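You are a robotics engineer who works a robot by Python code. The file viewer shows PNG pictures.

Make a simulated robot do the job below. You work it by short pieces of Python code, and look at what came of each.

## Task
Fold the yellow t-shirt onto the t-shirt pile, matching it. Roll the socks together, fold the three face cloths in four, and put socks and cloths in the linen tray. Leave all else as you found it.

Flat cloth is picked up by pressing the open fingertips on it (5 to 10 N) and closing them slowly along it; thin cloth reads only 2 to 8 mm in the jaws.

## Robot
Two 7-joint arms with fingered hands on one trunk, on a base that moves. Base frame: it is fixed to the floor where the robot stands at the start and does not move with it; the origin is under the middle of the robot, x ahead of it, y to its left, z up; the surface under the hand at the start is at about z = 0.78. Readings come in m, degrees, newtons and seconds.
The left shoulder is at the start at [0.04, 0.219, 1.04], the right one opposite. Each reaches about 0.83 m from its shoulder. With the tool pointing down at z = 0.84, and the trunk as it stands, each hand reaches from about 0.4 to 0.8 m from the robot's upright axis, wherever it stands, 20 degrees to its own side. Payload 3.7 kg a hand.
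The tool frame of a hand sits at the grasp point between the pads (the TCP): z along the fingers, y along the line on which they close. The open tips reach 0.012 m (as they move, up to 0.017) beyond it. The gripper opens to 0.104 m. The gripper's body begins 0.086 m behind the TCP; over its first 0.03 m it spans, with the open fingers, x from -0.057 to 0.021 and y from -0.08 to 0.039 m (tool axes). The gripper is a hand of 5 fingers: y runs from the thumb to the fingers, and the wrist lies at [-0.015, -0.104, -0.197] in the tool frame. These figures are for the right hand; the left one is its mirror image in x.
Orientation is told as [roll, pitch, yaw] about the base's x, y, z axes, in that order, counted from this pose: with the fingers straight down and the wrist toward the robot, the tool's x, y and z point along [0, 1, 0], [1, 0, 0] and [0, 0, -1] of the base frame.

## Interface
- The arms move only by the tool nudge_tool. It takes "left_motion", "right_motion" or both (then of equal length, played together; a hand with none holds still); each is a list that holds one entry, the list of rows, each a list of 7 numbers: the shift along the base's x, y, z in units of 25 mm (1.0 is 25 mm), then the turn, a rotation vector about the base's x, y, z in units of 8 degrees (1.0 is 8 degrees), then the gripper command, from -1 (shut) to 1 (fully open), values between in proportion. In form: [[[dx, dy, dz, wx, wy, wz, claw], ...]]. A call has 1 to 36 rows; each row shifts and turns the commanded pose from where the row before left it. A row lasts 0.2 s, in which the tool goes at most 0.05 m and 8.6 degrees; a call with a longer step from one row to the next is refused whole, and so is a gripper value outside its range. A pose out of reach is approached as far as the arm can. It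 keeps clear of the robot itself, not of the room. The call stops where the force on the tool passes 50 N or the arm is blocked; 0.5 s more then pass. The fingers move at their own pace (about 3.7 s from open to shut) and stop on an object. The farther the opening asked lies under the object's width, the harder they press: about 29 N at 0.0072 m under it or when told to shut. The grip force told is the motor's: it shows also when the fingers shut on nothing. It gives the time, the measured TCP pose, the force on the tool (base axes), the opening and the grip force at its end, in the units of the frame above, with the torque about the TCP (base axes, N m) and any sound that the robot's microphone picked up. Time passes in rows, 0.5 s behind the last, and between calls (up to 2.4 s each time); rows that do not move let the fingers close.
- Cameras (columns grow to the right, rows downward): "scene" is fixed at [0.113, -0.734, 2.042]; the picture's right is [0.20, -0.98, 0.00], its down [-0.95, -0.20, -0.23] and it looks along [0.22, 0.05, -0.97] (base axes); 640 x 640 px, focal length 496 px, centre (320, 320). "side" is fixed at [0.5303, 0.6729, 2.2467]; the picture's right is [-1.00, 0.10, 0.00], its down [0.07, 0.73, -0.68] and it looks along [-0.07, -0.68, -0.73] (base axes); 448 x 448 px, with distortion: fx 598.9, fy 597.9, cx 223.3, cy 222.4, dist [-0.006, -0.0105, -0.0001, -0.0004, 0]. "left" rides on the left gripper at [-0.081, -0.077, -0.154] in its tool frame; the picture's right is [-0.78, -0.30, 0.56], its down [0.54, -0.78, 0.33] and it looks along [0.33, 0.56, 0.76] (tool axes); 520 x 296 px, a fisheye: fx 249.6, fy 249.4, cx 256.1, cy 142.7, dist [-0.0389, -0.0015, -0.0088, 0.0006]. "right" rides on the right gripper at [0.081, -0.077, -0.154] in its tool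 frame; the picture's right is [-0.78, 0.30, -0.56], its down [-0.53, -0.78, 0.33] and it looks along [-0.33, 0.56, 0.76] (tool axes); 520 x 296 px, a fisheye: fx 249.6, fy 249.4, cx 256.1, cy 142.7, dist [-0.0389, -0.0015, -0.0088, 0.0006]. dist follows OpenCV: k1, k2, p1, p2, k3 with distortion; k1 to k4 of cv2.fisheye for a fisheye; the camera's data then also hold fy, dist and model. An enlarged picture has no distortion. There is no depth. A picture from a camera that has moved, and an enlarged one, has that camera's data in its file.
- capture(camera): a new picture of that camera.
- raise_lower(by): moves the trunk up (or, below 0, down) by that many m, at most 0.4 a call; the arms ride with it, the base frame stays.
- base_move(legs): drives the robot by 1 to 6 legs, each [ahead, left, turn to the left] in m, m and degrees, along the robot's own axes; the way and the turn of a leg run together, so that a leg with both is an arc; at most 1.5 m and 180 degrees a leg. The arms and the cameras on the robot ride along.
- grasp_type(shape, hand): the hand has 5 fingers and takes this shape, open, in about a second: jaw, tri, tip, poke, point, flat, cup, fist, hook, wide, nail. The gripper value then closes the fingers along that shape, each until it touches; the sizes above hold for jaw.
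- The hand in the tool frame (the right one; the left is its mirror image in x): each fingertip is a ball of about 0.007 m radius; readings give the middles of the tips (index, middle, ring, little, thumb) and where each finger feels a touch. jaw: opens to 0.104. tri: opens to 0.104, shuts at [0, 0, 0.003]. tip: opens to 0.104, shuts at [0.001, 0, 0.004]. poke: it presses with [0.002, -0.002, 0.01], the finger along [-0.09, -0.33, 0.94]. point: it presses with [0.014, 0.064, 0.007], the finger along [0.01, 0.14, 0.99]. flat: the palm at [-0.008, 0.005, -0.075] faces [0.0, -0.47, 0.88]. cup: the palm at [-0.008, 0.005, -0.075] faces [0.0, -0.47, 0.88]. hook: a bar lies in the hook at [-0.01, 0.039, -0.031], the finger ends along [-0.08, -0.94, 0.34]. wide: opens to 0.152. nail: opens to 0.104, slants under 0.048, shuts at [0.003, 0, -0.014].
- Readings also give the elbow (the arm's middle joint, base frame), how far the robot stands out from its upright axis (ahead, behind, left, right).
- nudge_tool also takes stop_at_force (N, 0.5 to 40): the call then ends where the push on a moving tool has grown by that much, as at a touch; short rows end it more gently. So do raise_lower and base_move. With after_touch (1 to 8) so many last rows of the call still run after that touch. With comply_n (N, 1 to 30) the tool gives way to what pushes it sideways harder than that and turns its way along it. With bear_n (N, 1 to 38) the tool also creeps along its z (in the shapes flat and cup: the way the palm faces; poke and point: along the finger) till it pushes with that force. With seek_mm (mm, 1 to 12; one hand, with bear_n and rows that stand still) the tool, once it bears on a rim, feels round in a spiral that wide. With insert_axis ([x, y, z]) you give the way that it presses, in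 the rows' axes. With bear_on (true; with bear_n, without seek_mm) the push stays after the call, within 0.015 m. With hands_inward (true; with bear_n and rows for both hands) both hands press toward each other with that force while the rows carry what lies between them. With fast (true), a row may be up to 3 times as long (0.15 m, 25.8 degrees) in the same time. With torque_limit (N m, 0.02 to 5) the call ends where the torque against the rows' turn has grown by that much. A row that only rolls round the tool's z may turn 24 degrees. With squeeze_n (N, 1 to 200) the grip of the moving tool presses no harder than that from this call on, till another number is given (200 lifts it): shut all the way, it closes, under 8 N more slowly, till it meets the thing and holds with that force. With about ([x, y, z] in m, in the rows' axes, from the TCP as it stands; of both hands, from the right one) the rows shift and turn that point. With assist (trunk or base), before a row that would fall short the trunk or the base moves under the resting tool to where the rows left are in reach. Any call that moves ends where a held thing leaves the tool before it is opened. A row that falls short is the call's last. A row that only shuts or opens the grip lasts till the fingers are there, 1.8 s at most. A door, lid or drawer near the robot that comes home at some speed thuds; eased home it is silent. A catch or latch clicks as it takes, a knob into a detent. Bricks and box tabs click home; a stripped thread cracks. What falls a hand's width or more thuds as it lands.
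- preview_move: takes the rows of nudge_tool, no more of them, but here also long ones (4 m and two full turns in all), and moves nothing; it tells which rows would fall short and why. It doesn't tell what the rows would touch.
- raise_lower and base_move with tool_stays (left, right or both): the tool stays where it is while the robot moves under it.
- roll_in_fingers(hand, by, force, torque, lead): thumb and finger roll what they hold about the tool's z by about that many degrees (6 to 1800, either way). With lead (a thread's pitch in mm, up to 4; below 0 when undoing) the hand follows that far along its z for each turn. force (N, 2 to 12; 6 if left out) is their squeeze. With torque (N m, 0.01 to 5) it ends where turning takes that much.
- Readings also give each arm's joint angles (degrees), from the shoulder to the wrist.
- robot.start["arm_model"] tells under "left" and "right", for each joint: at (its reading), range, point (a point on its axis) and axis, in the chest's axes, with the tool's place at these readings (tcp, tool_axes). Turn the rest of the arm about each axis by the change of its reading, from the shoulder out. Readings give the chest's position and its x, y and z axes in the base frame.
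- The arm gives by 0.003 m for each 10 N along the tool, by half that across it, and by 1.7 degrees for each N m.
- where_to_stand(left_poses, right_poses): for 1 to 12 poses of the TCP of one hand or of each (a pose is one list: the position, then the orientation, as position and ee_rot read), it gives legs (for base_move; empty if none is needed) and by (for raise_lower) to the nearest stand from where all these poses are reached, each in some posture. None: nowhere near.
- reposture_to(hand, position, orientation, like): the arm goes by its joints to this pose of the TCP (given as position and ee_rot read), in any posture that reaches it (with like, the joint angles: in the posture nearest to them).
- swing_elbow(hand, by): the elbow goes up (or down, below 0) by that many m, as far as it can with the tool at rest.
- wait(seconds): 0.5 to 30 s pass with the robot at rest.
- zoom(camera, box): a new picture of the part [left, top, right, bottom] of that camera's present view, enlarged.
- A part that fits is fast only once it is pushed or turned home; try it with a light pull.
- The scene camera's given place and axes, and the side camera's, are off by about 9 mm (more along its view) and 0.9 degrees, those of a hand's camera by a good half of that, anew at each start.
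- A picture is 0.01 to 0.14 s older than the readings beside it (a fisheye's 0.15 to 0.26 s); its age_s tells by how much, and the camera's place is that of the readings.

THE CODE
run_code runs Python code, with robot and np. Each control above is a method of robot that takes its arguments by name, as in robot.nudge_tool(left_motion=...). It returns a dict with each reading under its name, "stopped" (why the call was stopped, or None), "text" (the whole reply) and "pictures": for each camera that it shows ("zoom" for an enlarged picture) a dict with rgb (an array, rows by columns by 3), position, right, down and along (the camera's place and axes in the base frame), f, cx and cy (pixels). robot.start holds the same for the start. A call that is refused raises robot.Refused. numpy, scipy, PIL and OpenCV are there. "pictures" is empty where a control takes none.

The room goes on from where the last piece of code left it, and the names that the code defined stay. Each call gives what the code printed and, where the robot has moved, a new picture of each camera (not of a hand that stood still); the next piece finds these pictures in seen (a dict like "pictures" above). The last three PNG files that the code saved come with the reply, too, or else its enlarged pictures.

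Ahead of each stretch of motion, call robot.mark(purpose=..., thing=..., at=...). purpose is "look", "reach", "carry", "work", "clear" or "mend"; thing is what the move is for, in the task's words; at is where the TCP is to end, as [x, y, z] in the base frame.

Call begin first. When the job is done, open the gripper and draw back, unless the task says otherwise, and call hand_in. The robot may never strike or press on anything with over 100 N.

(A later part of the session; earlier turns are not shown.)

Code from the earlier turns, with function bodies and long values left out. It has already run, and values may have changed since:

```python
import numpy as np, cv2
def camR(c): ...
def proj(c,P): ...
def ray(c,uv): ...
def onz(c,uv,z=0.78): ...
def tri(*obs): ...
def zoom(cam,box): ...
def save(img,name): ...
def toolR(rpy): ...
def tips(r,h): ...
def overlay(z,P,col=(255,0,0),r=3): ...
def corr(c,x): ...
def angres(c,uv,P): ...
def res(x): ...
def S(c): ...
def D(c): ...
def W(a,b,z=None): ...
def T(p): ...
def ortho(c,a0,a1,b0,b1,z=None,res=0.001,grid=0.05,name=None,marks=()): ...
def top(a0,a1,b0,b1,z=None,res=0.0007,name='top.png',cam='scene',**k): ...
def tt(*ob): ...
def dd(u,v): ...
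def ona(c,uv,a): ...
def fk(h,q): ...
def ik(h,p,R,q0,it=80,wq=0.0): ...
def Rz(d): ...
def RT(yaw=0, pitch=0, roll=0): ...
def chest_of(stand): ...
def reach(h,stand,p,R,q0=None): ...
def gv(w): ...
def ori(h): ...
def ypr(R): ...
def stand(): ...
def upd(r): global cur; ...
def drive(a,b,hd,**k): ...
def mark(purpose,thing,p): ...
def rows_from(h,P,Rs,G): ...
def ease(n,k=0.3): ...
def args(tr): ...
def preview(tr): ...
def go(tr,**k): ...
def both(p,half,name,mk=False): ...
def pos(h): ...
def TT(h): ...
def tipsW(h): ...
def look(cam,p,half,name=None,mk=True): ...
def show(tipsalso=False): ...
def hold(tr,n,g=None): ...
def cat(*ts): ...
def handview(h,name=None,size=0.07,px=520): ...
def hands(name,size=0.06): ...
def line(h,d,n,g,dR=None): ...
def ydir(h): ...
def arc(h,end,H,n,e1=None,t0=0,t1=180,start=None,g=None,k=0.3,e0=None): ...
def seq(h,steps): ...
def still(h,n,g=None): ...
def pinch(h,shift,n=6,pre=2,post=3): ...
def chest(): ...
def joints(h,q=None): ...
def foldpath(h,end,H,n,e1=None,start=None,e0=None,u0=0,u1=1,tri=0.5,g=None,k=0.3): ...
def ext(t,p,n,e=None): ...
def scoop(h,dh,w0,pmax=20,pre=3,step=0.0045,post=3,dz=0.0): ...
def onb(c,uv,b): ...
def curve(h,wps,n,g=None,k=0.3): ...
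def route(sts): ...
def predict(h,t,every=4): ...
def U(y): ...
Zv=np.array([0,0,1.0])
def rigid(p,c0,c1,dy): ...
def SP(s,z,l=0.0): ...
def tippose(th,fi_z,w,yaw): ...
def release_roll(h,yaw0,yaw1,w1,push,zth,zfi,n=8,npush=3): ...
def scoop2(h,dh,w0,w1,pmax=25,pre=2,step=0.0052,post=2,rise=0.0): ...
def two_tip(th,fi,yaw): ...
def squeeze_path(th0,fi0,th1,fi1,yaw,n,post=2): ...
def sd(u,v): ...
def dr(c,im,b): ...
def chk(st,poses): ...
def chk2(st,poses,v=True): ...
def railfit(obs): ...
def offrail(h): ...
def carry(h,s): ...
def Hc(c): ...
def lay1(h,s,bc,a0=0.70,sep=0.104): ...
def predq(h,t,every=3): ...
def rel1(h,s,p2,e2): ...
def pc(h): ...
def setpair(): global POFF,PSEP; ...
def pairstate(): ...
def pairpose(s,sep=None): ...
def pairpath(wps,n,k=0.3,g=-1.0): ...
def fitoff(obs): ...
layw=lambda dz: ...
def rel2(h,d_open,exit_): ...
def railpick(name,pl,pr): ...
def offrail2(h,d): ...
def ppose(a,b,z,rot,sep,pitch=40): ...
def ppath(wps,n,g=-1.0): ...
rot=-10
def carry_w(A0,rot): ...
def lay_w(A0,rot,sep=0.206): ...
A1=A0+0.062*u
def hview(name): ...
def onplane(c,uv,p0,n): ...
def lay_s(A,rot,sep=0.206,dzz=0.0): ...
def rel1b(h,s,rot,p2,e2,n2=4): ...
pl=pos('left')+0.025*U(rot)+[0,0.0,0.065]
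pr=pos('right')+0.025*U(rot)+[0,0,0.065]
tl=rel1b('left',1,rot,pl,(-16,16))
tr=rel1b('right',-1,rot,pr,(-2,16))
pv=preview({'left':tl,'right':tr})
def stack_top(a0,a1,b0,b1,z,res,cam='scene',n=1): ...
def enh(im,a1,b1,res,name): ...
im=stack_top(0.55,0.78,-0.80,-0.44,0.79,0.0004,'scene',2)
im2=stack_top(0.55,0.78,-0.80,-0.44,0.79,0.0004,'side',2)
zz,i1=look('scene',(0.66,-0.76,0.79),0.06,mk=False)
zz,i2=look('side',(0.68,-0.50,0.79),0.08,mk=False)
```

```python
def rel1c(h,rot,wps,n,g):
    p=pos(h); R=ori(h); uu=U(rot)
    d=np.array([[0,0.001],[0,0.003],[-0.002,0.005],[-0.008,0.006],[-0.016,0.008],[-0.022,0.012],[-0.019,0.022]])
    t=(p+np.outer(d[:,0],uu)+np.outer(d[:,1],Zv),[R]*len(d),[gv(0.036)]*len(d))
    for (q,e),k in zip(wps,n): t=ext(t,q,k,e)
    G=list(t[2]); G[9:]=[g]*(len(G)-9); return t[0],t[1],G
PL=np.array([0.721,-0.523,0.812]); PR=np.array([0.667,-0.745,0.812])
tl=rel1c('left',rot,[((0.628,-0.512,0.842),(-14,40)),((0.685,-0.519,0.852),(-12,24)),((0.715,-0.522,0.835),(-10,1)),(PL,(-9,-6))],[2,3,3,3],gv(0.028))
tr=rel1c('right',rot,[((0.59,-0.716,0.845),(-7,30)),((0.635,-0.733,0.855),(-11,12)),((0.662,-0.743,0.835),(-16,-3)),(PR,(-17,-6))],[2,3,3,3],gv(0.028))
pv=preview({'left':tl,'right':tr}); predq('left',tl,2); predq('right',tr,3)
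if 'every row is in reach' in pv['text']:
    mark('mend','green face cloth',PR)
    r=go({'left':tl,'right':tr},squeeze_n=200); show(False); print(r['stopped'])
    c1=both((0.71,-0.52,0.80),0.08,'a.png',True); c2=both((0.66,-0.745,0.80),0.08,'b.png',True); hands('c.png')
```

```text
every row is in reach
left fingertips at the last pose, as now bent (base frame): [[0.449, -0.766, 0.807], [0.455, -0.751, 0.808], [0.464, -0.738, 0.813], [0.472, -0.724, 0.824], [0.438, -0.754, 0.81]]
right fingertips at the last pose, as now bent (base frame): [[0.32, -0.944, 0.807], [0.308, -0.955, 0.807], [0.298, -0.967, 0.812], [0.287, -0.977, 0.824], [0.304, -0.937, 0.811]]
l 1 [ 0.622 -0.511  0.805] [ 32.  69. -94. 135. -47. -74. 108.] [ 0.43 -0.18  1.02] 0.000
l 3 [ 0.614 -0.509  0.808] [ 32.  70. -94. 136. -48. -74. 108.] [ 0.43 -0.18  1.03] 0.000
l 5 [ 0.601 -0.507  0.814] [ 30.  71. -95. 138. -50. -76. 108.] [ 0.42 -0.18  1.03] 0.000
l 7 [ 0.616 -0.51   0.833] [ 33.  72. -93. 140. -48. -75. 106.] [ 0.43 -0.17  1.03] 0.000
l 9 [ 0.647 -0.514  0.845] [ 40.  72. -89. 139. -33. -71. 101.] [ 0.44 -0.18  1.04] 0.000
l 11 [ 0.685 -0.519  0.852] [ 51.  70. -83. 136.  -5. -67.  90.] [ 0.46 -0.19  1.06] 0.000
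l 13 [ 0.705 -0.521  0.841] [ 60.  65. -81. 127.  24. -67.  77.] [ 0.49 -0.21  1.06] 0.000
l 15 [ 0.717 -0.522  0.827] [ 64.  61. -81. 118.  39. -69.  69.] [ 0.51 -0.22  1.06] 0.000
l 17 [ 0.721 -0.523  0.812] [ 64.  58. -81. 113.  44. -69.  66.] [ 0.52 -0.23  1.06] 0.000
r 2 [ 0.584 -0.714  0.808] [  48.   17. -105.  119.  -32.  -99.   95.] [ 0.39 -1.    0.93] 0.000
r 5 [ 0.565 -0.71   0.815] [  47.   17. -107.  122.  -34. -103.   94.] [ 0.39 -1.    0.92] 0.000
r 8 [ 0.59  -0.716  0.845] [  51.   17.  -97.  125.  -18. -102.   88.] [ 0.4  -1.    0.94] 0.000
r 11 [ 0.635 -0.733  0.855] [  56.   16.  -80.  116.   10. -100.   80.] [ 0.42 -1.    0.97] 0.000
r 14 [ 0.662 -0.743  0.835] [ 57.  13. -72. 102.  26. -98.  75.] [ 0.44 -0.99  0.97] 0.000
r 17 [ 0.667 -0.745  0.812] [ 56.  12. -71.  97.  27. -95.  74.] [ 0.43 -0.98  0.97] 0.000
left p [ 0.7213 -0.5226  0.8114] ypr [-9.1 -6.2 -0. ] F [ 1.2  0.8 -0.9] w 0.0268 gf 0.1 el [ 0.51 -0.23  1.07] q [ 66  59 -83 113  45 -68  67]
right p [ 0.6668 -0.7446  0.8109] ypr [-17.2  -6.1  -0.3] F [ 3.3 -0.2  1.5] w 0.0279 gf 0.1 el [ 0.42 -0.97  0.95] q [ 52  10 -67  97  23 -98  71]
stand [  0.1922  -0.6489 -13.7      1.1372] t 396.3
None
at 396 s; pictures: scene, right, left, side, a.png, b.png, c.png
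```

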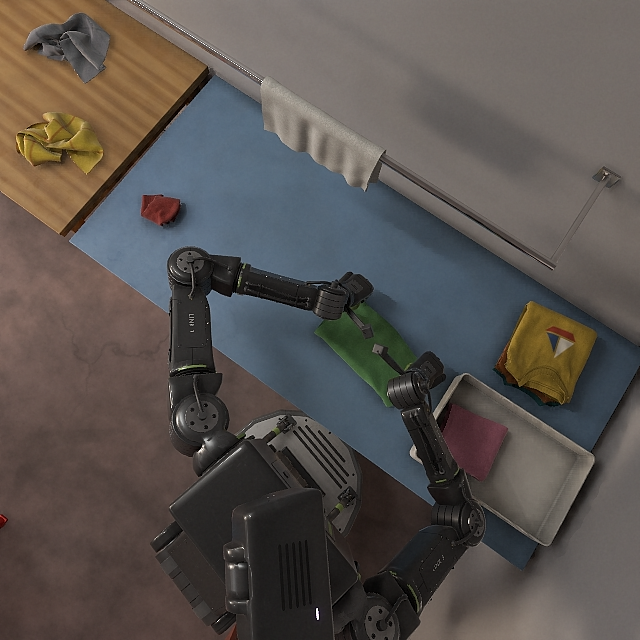

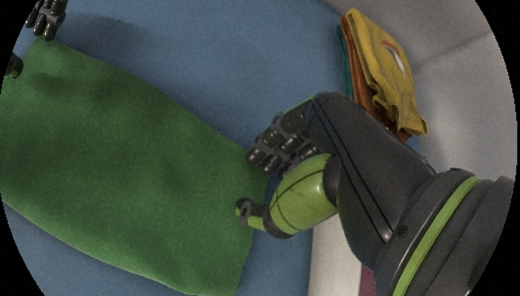

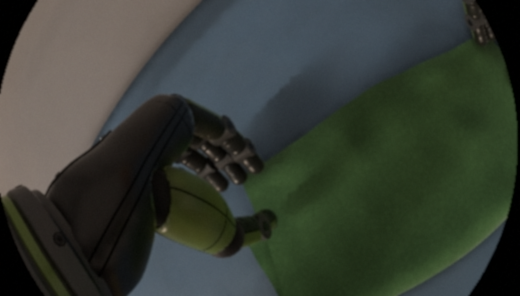

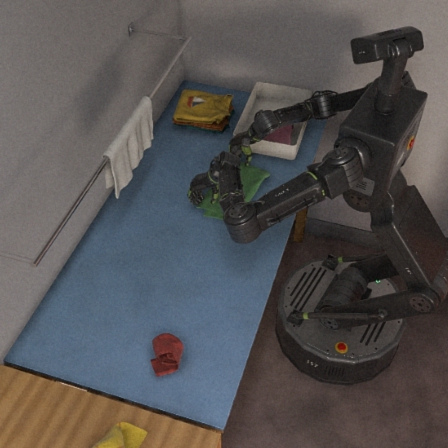

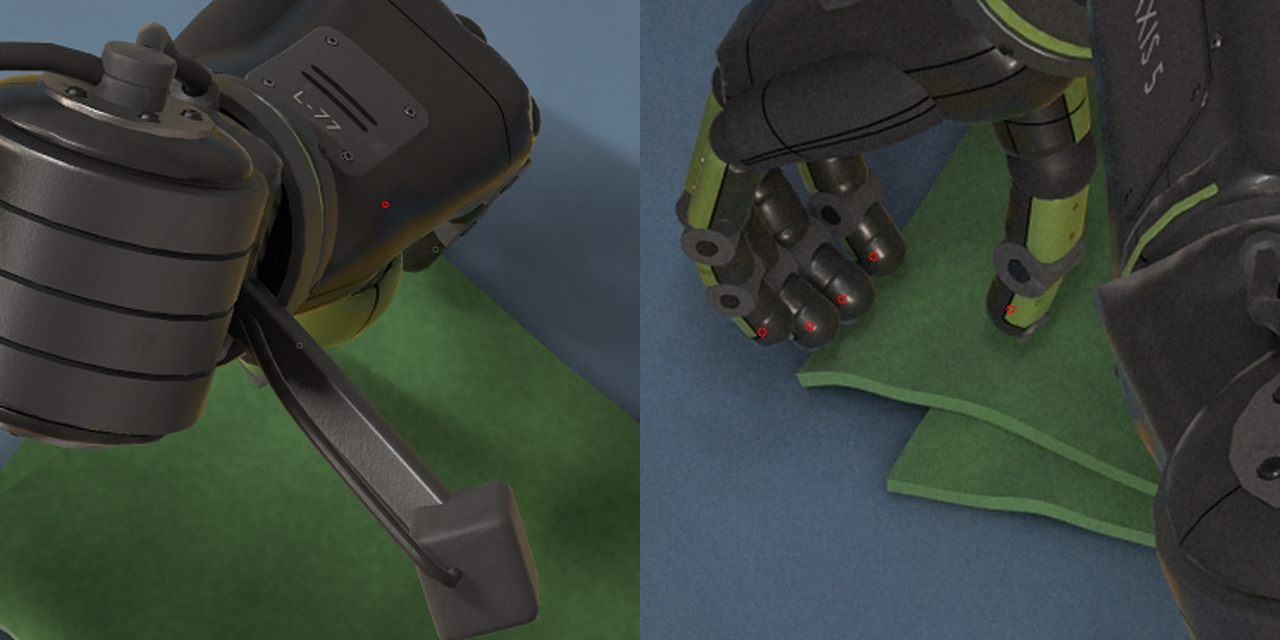

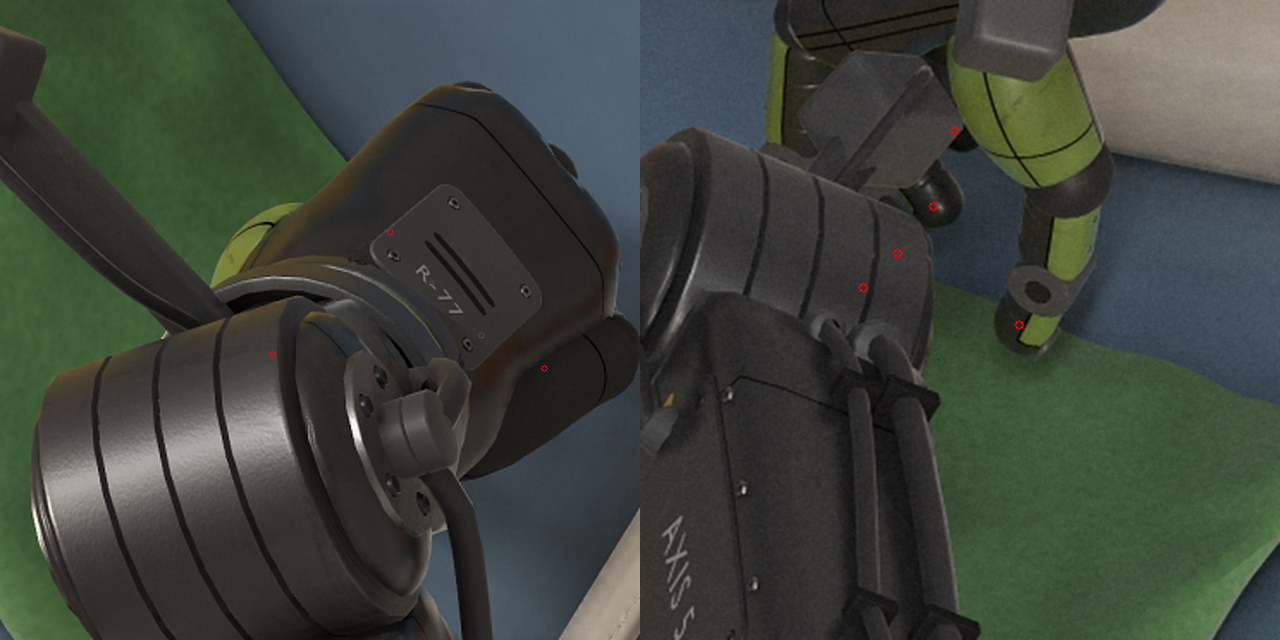

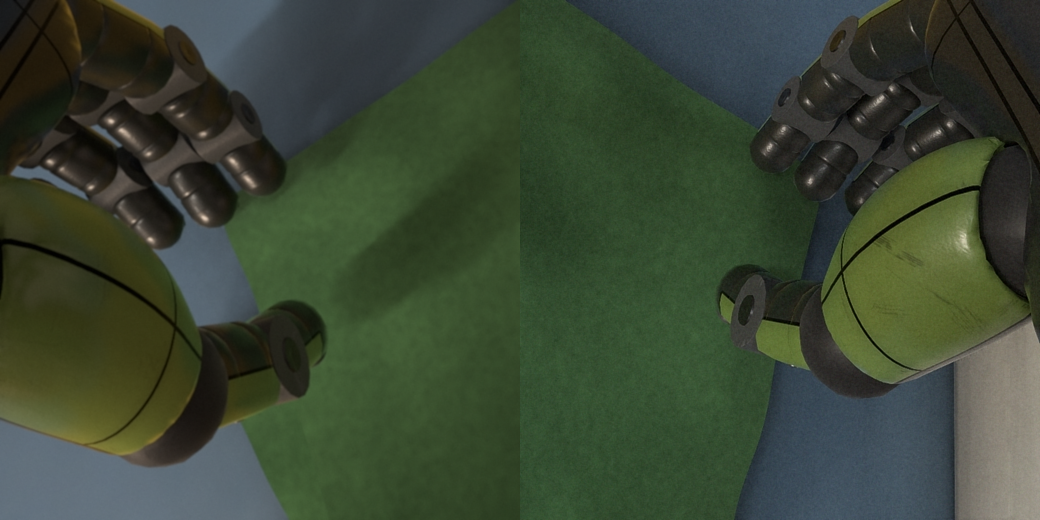

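```python
mark('mend','green face cloth',pos('right')-[0,0,0.018])
r=go({'left':still('left',9),'right':still('right',9)},bear_n=7); show(False)
r=go({'left':pinch('left',-0.012,6,2,3),'right':pinch('right',-0.012,6,2,3)},bear_n=7); show(True)
P0={h:pos(h).copy() for h in('left','right')}; PC0={h:pc(h).copy() for h in('left','right')}; print(P0,PC0)
r=go({h:curve(h,[(pos(h)+0.03*Zv-0.012*U(rot),None)],4) for h in('left','right')}); show(False)
c1=both((0.69,-0.52,0.80),0.08,'a.png',False); c2=both((0.64,-0.745,0.80),0.08,'b.png',False); hands('c.png')
```

```text
left p [ 0.7201 -0.5223  0.7919] ypr [-9.1 -5.7 -0.1] F [0.4 1.1 7. ] w 0.0288 gf 0.1 el [ 0.5  -0.23  1.06] q [ 63  58 -84 112  42 -66  68]
right p [ 0.6657 -0.7447  0.7994] ypr [-17.2  -6.1  -0.3] F [ 3.3 -0.2  1.9] w 0.0279 gf 0.1 el [ 0.41 -0.97  0.95] q [ 51  11 -68  97  22 -96  71]
stand [  0.1922  -0.6488 -13.7      1.1373] t 398.6
left p [ 0.7083 -0.5207  0.7932] ypr [-9.1 -5.9 -0.2] F [ 2.5 -0.1  5.9] w 0.0 gf 29.0 el [ 0.5  -0.23  1.06] q [ 63  60 -84 115  41 -67  69]
   tips [[-0.006, 0.004, 0.0043], [0.0138, 0.0044, 0.0038], [0.0273, -0.0002, 0.0003], [0.0425, 0.0008, -0.0125], [0.0, -0.0103, 0.0043]]
right p [ 0.6532 -0.7407  0.7918] ypr [-17.2  -6.   -0.3] F [4.1 0.3 4.8] w 0.0 gf 29.2 el [ 0.41 -0.97  0.94] q [ 50  11 -69  99  21 -97  72]
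   tips [[0.0062, -0.0003, 0.0031], [-0.0123, 0.0026, 0.0025], [-0.0269, -0.0011, 0.0], [-0.0429, 0.0021, -0.012], [-0.0026, 0.0025, 0.0013]]
stand [  0.1922  -0.6488 -13.7      1.1373] t 401.2
{'left': array([ 0.7083, -0.5207,  0.7932]), 'right': array([ 0.6532, -0.7407,  0.7918])} {'left': array([ 0.7052, -0.5182,  0.7894]), 'right': array([ 0.6539, -0.7439,  0.7896])}
left p [ 0.6952 -0.5178  0.8188] ypr [-9.1 -6.2 -0. ] F [ 1.3  0.3 -0.9] w 0.0 gf 29.5 el [ 0.49 -0.22  1.07] q [ 64  62 -82 120  44 -70  69]
right p [ 0.6412 -0.7389  0.8203] ypr [-17.2  -6.1  -0.4] F [ 3.4 -0.3  1.5] w 0.0 gf 2.3 el [ 0.41 -0.97  0.94] q [  51   11  -67  104   22 -102   73]
stand [  0.1922  -0.6489 -13.7      1.1371] t 402.6
at 403 s; pictures: scene, right, left, side, a.png, b.png, c.png
```

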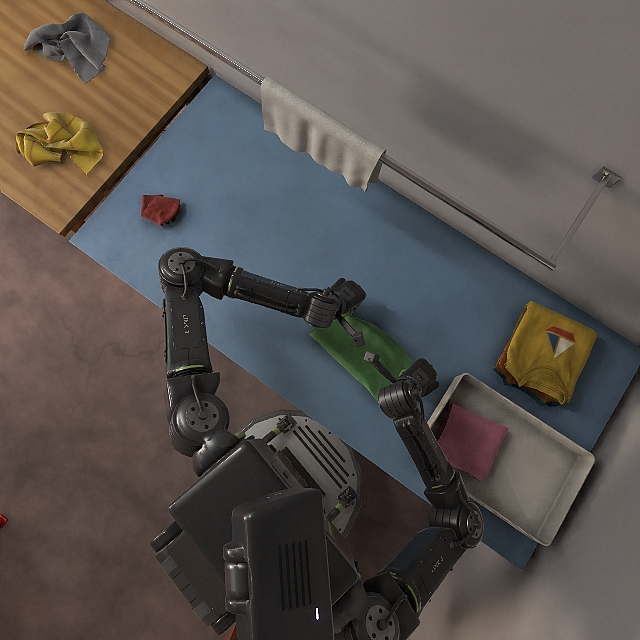

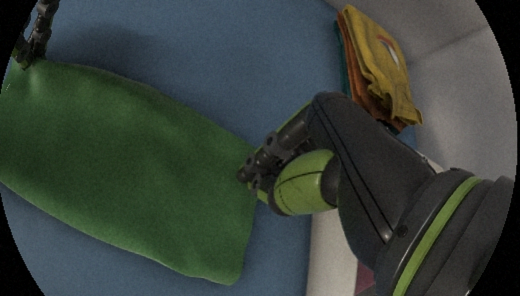

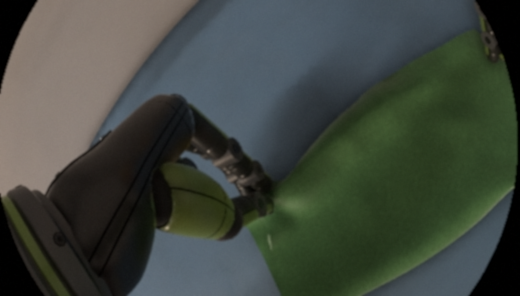

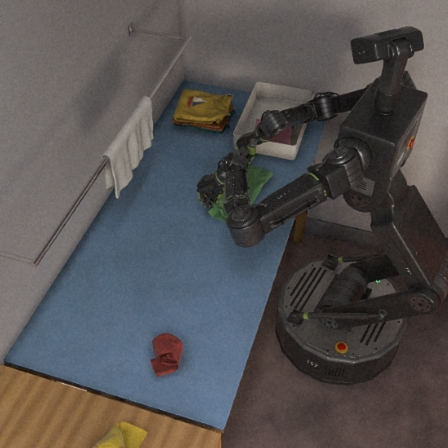

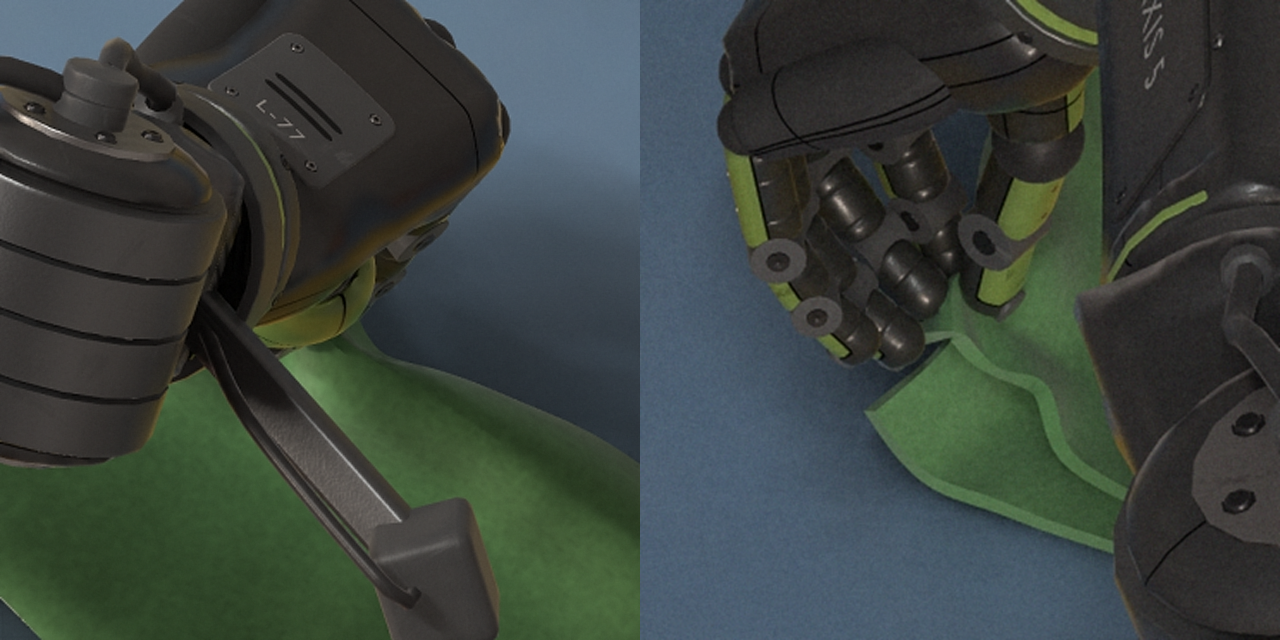

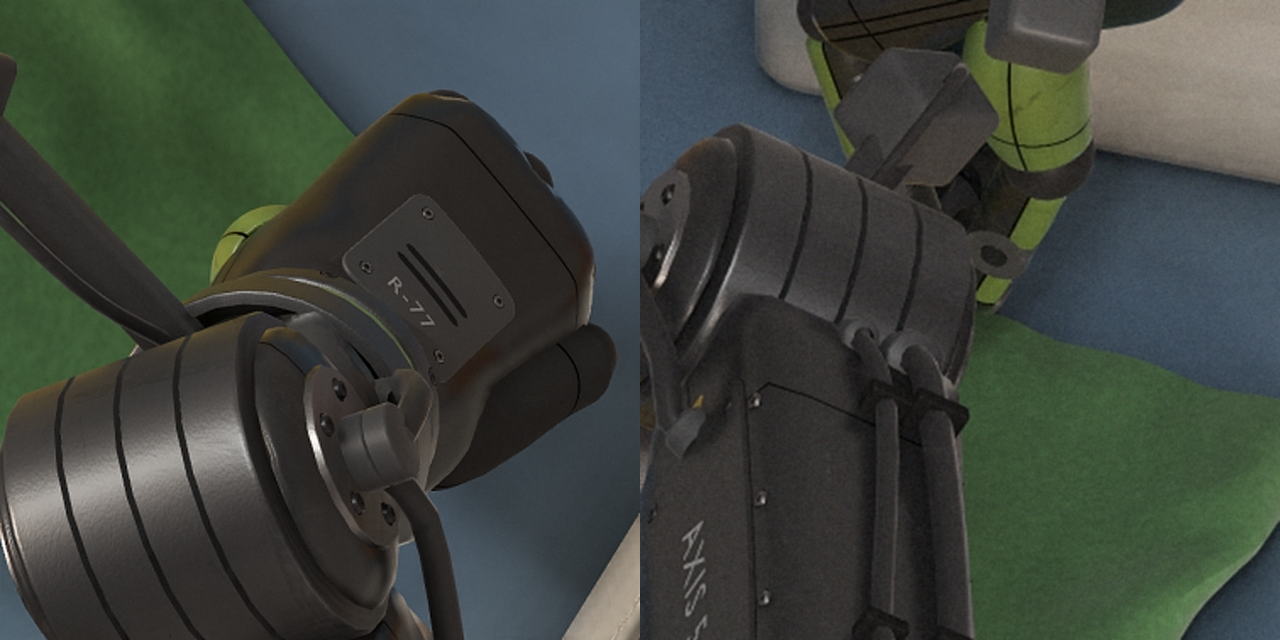

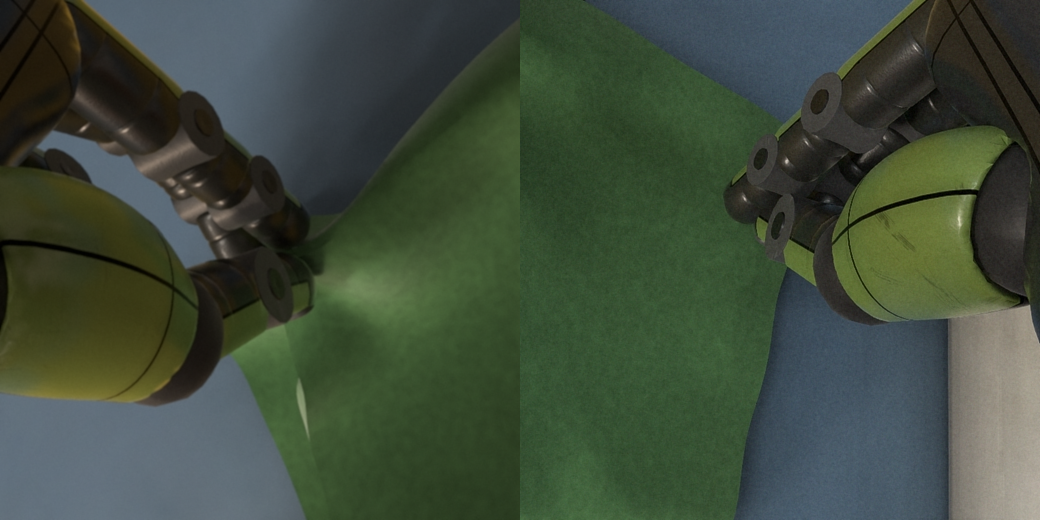

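```python
g26=gv(0.026)
p=P0['left']; ul=U(-9)
tl=seq('left',[(3,p+[0,0,0.004],None,-1.0),(5,p+0.013*ul+[0,0,0.005],None,gv(0.03)),(2,p+0.018*ul+[0,0,0.03],(-20,-5),g26),(10,(0.731,-0.53,0.835),(-89,0),g26)])
tr=seq('right',[(6,(0.655,-0.735,0.84),(8,-4),g26),(14,(0.682,-0.742,0.835),(68,0),g26)])
pv=preview({'left':tl,'right':tr}); predq('left',tl,5); predq('right',tr,4)
if 'every row is in reach' in pv['text']:
    mark('mend','green face cloth',tr[0][-1])
    r=go({'left':tl,'right':tr}); show(False); print(r['stopped'])
    c1=both((0.71,-0.52,0.80),0.08,'a.png',True); c2=both((0.67,-0.745,0.80),0.08,'b.png',True); hands('c.png',0.09)
```

```text
every row is in reach
left fingertips at the last pose, as now bent (base frame): [[0.445, -0.771, 0.832], [0.458, -0.776, 0.833], [0.478, -0.78, 0.836], [0.492, -0.788, 0.849], [0.455, -0.76, 0.833]]
right fingertips at the last pose, as now bent (base frame): [[0.322, -0.937, 0.832], [0.336, -0.95, 0.831], [0.346, -0.961, 0.835], [0.358, -0.971, 0.847], [0.326, -0.946, 0.835]]
l 4 [ 0.713 -0.521  0.798] [ 63.  59. -83. 114.  42. -68.  68.] [ 0.51 -0.23  1.06] 0.000
l 9 [ 0.726 -0.524  0.821] [ 67.  61. -82. 112.  49. -61.  53.] [ 0.51 -0.22  1.07] 0.000
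l 14 [ 0.729 -0.527  0.829] [ 70.  64. -84. 105.  77. -46.   1.] [ 0.51 -0.21  1.08] 0.000
l 19 [ 0.731 -0.53   0.835] [ 70.  58. -80.  89. 109. -58. -55.] [ 0.52 -0.23  1.07] 0.000
r 3 [ 0.65  -0.736  0.833] [ 53.  15. -67. 105.  28. -92.  59.] [ 0.42 -0.99  0.96] 0.000
r 7 [ 0.659 -0.736  0.839] [ 55.  19. -67. 104.  37. -82.  42.] [ 0.42 -1.01  0.97] 0.000
r 11 [ 0.667 -0.738  0.838] [ 57.  22. -66. 101.  48. -71.  22.] [ 0.42 -1.03  0.98] 0.000
r 15 [ 0.674 -0.74   0.836] [ 59.  22. -66.  94.  63. -65.  -2.] [ 0.42 -1.03  0.99] 0.000
r 19 [ 0.682 -0.742  0.835] [ 61.  20. -66.  85.  78. -66. -28.] [ 0.43 -1.03  1.  ] 0.000
left p [ 0.7313 -0.5304  0.8352] ypr [-88.9   0.2   0.1] F [ 0.  -0.3 -0.3] w 0.0271 gf 0.1 el [ 0.51 -0.23  1.07] q [ 68  58 -78  90 108 -58 -55]
right p [ 0.6825 -0.7414  0.8343] ypr [68.1 -0.3  0.3] F [ 0.2 -0.1  0. ] w 0.0266 gf 0.0 el [ 0.42 -1.02  0.99] q [ 60  20 -65  84  77 -67 -28]
stand [  0.1922  -0.6489 -13.7      1.1369] t 407.5
None
at 408 s; pictures: scene, right, left, side, a.png, b.png, c.png
```

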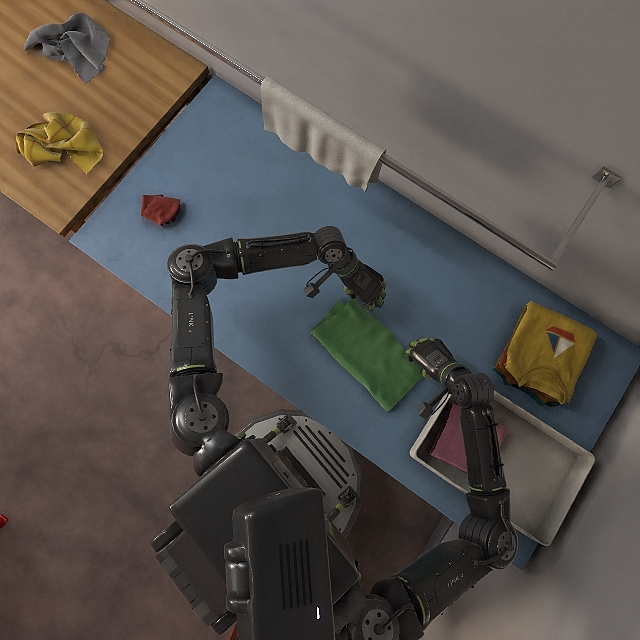

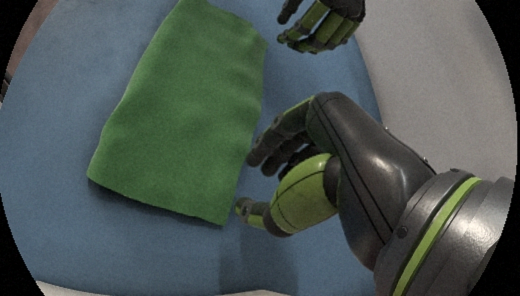

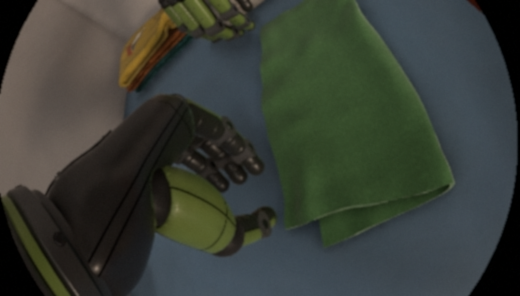

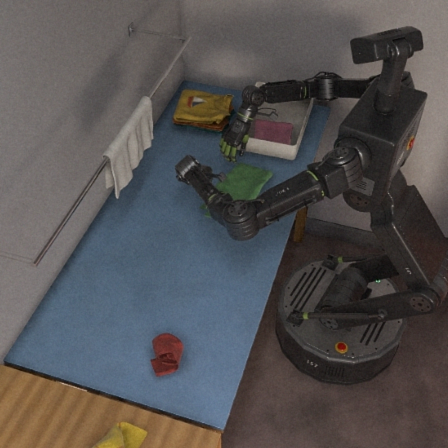

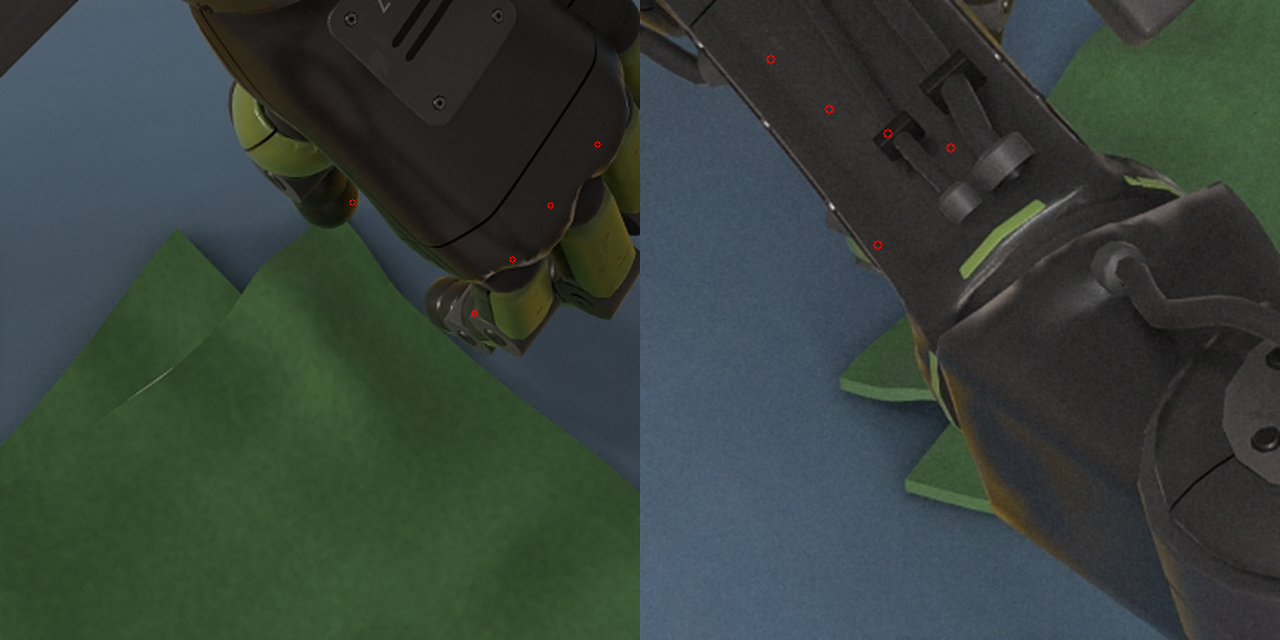

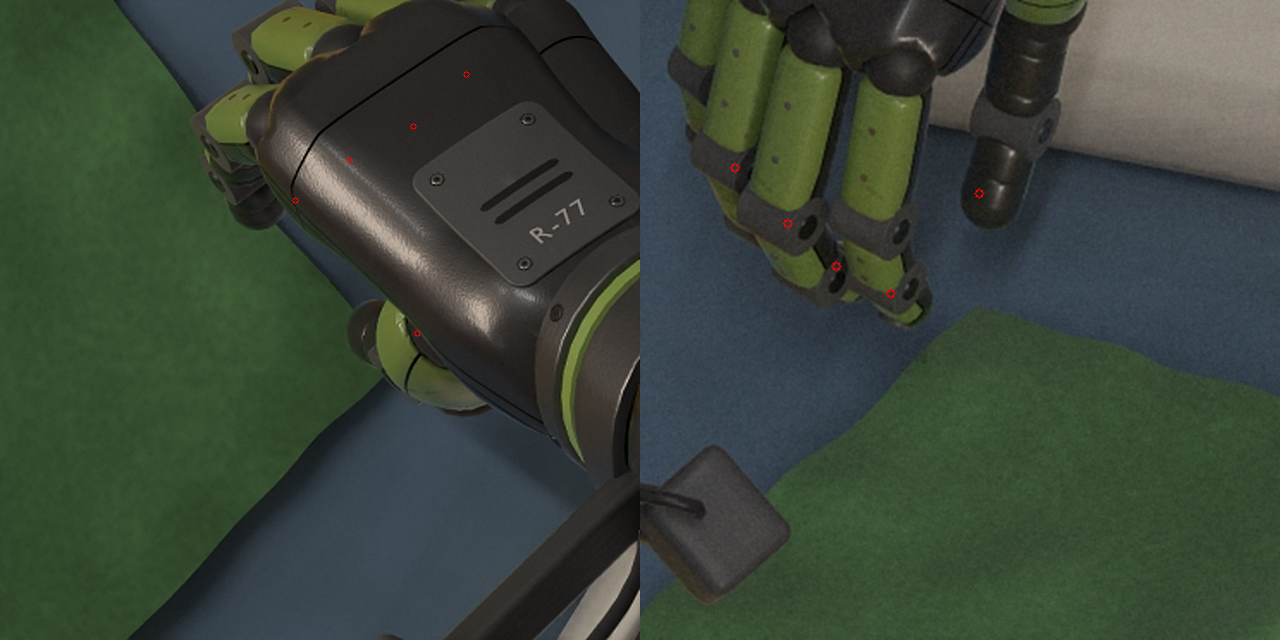

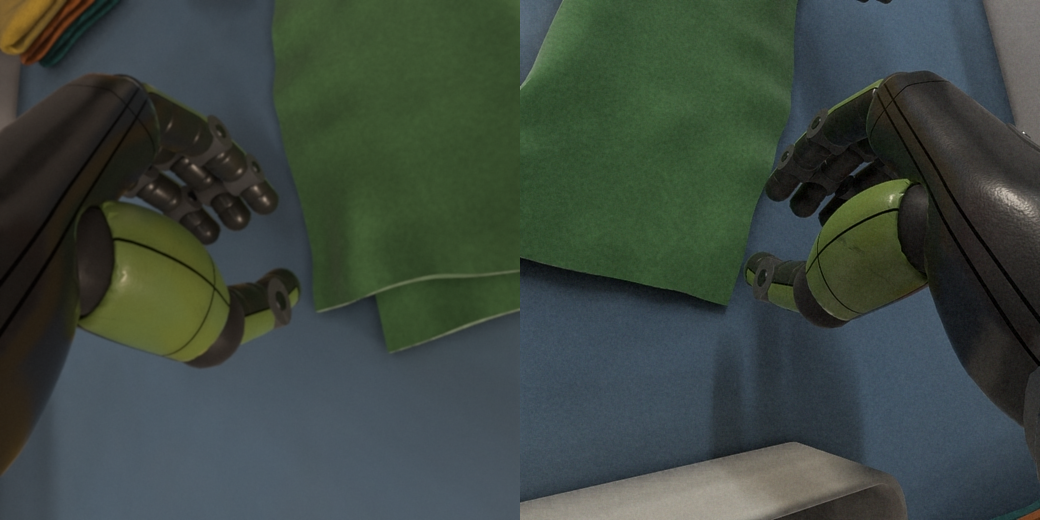

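```python
dL=fitoff([(c1[0],TT('left')[4],(328,200)),(c1[0],TT('left')[0],(452,302))]); print('L',dL)
dR=fitoff([(c2[0],TT('right')[4],(375,328)),(c2[0],TT('right')[0],(256,205)),(c2[1],TT('right')[4],sd(990,197)),(c2[1],TT('right')[0],sd(903,300))]); print('R',dR)
top(0.52,0.80,-0.80,-0.44,z=0.789,res=0.0004,name='a.png')
z=zoom('right',[60,120,260,260]); save(cv2.resize(z['rgb'],None,fx=1.8,fy=1.8,interpolation=cv2.INTER_CUBIC),'b.png')
print('TL',T(onz(c1[0],(338,208),0.789)),'LL',T(onz(c1[0],(178,230),0.787)), 'TL side',T(onz(c1[1],sd(841,379),0.789)),'LL side',T(onz(c1[1],sd(906,480),0.787)),'TR side',T(onz(c2[1],sd(979,307),0.789)))
```

```text
L (array([-0.0018,  0.0055, -0.0002]), array([ 0.0002, -0.0011, -0.0002,  0.0011, -0.0001]))
R (array([-0.0063,  0.0082,  0.0057]), array([ 0.0009,  0.0009,  0.0002, -0.0018,  0.0008,  0.0009,  0.0004,  0.0003,  0.0017]))
TL [ 0.7399 -0.5047  0.789 ] LL [ 0.7119 -0.4747  0.787 ] TL side [ 0.7396 -0.5024  0.789 ] LL side [ 0.7128 -0.4757  0.787 ] TR side [ 0.6751 -0.7667  0.789 ]
at 408 s; pictures: a.png, b.png
```

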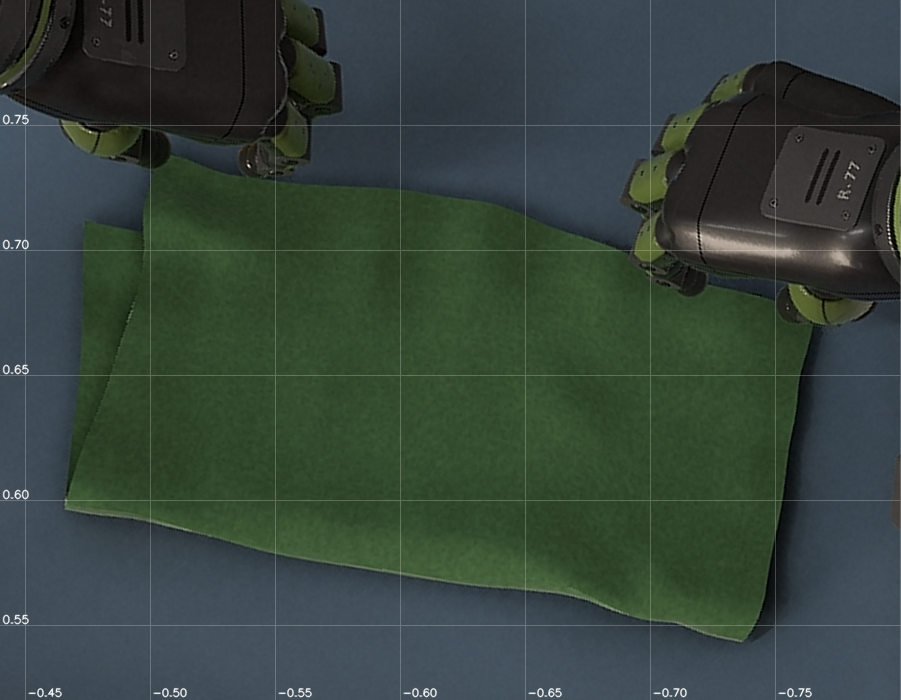

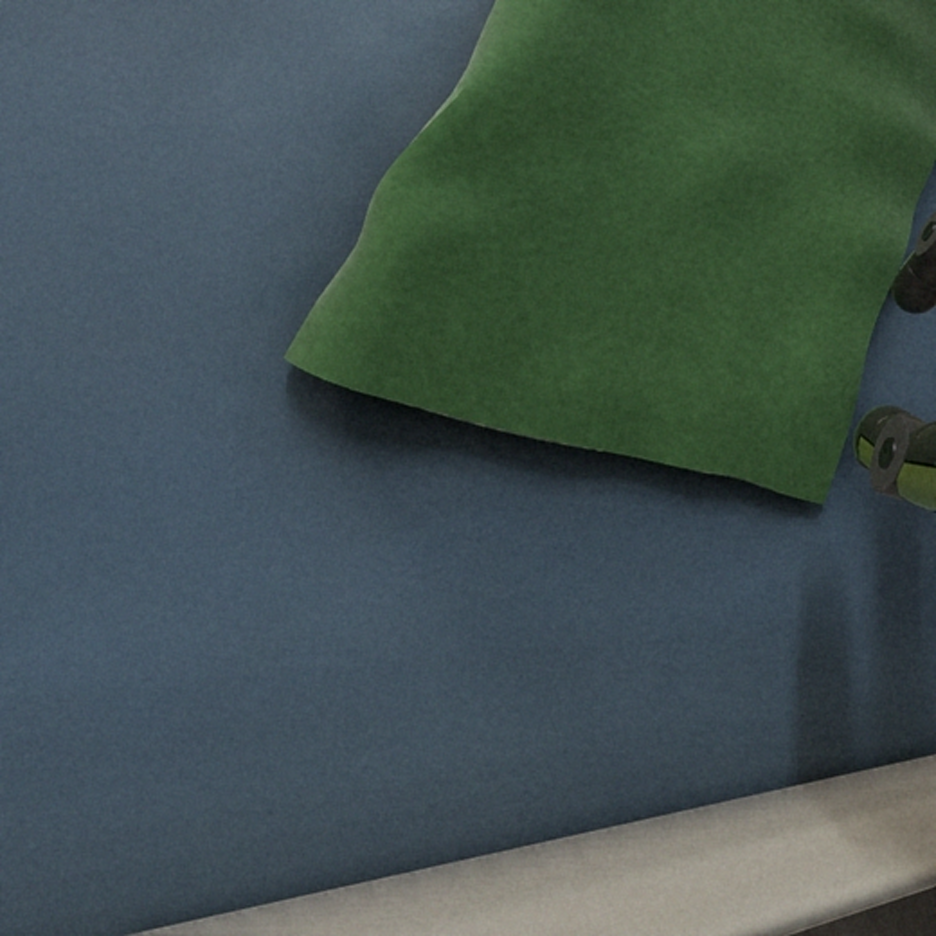

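```python
dLo=np.array([-0.002,0.0055,0]); dRo=np.array([-0.005,0.008,0])
TRc=np.array([0.675,-0.7665]); ue=np.array([0.976,-0.216]); ve=np.array([0.216,0.976])
idx=TRc-0.004*ue+0.008*ve
Rr_=RT(-20.5,0); tcpR=np.r_[idx,0]-Rr_@np.array([0.006,0.018,0]); tcpR[2]=0.80; print(tcpR)
tcpL=np.array([0.719,-0.531,0.80])
tl=seq('left',[(9,tcpL-dLo+[0,0,0.02],(-95,0),g26),(5,tcpL-dLo,(-95,0),g26)])
tr=seq('right',[(12,tcpR-dRo+[0,0,0.012],(-20.5,0),gv(0.022)),(2,tcpR-dRo,(-20.5,0),gv(0.022))])
pv=preview({'left':tl,'right':tr}); predq('right',tr,4)
if 'every row is in reach' in pv['text']:
    mark('mend','green face cloth',tr[0][-1])
    r=go({'left':tl,'right':tr}); show(True); print(r['stopped'])
    c1=both((0.71,-0.52,0.80),0.06,'a.png',True); c2=both((0.655,-0.75,0.80),0.06,'b.png',True); hands('c.png',0.06)
```

```text
[ 0.6539 -0.7571  0.8   ]
every row is in reach
left fingertips at the last pose, as now bent (base frame): [[0.426, -0.786, 0.797], [0.441, -0.795, 0.797], [0.455, -0.803, 0.8], [0.468, -0.812, 0.813], [0.45, -0.754, 0.798]]
right fingertips at the last pose, as now bent (base frame): [[0.312, -0.966, 0.797], [0.301, -0.979, 0.797], [0.29, -0.989, 0.801], [0.281, -1.002, 0.813], [0.279, -0.942, 0.798]]
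r 3 [ 0.675 -0.749  0.827] [ 56.  24. -67.  98.  52. -65.  14.] [ 0.41 -1.04  0.98] 0.000
r 7 [ 0.667 -0.757  0.819] [ 51.  21. -66. 105.  29. -80.  48.] [ 0.4  -1.02  0.95] 0.000
r 11 [ 0.659 -0.765  0.811] [ 48.  14. -66. 104.  14. -98.  72.] [ 0.41 -0.99  0.93] 0.000
r 13 [ 0.659 -0.765  0.8  ] [ 47.  14. -67. 103.  13. -98.  73.] [ 0.4  -0.98  0.93] 0.000
left p [ 0.7205 -0.5368  0.8006] ypr [-94.8  -0.2  -0.1] F [-0.  -0.2  0.2] w 0.0271 gf 0.0 el [ 0.52 -0.24  1.06] q [ 66  56 -80  87 110 -58 -62]
   tips [[-0.0058, 0.0203, 0.0044], [0.011, 0.0205, 0.0042], [0.0268, 0.021, 0.0008], [0.0426, 0.0226, -0.0113], [0.0004, -0.0198, 0.0031]]
right p [ 0.6585 -0.7643  0.8004] ypr [-20.5  -0.   -0.1] F [ 3.5 -0.3  1.8] w 0.0216 gf 0.0 el [ 0.39 -0.98  0.93] q [ 46  13 -67 103  12 -98  73]
   tips [[0.0058, 0.0189, 0.0036], [-0.0109, 0.0179, 0.0035], [-0.027, 0.0187, 0.0001], [-0.0429, 0.0204, -0.0121], [0.0001, -0.0181, 0.0021]]
stand [  0.1922  -0.6488 -13.7      1.1374] t 411.3
None
at 411 s; pictures: scene, right, left, side, a.png, b.png, c.png
```

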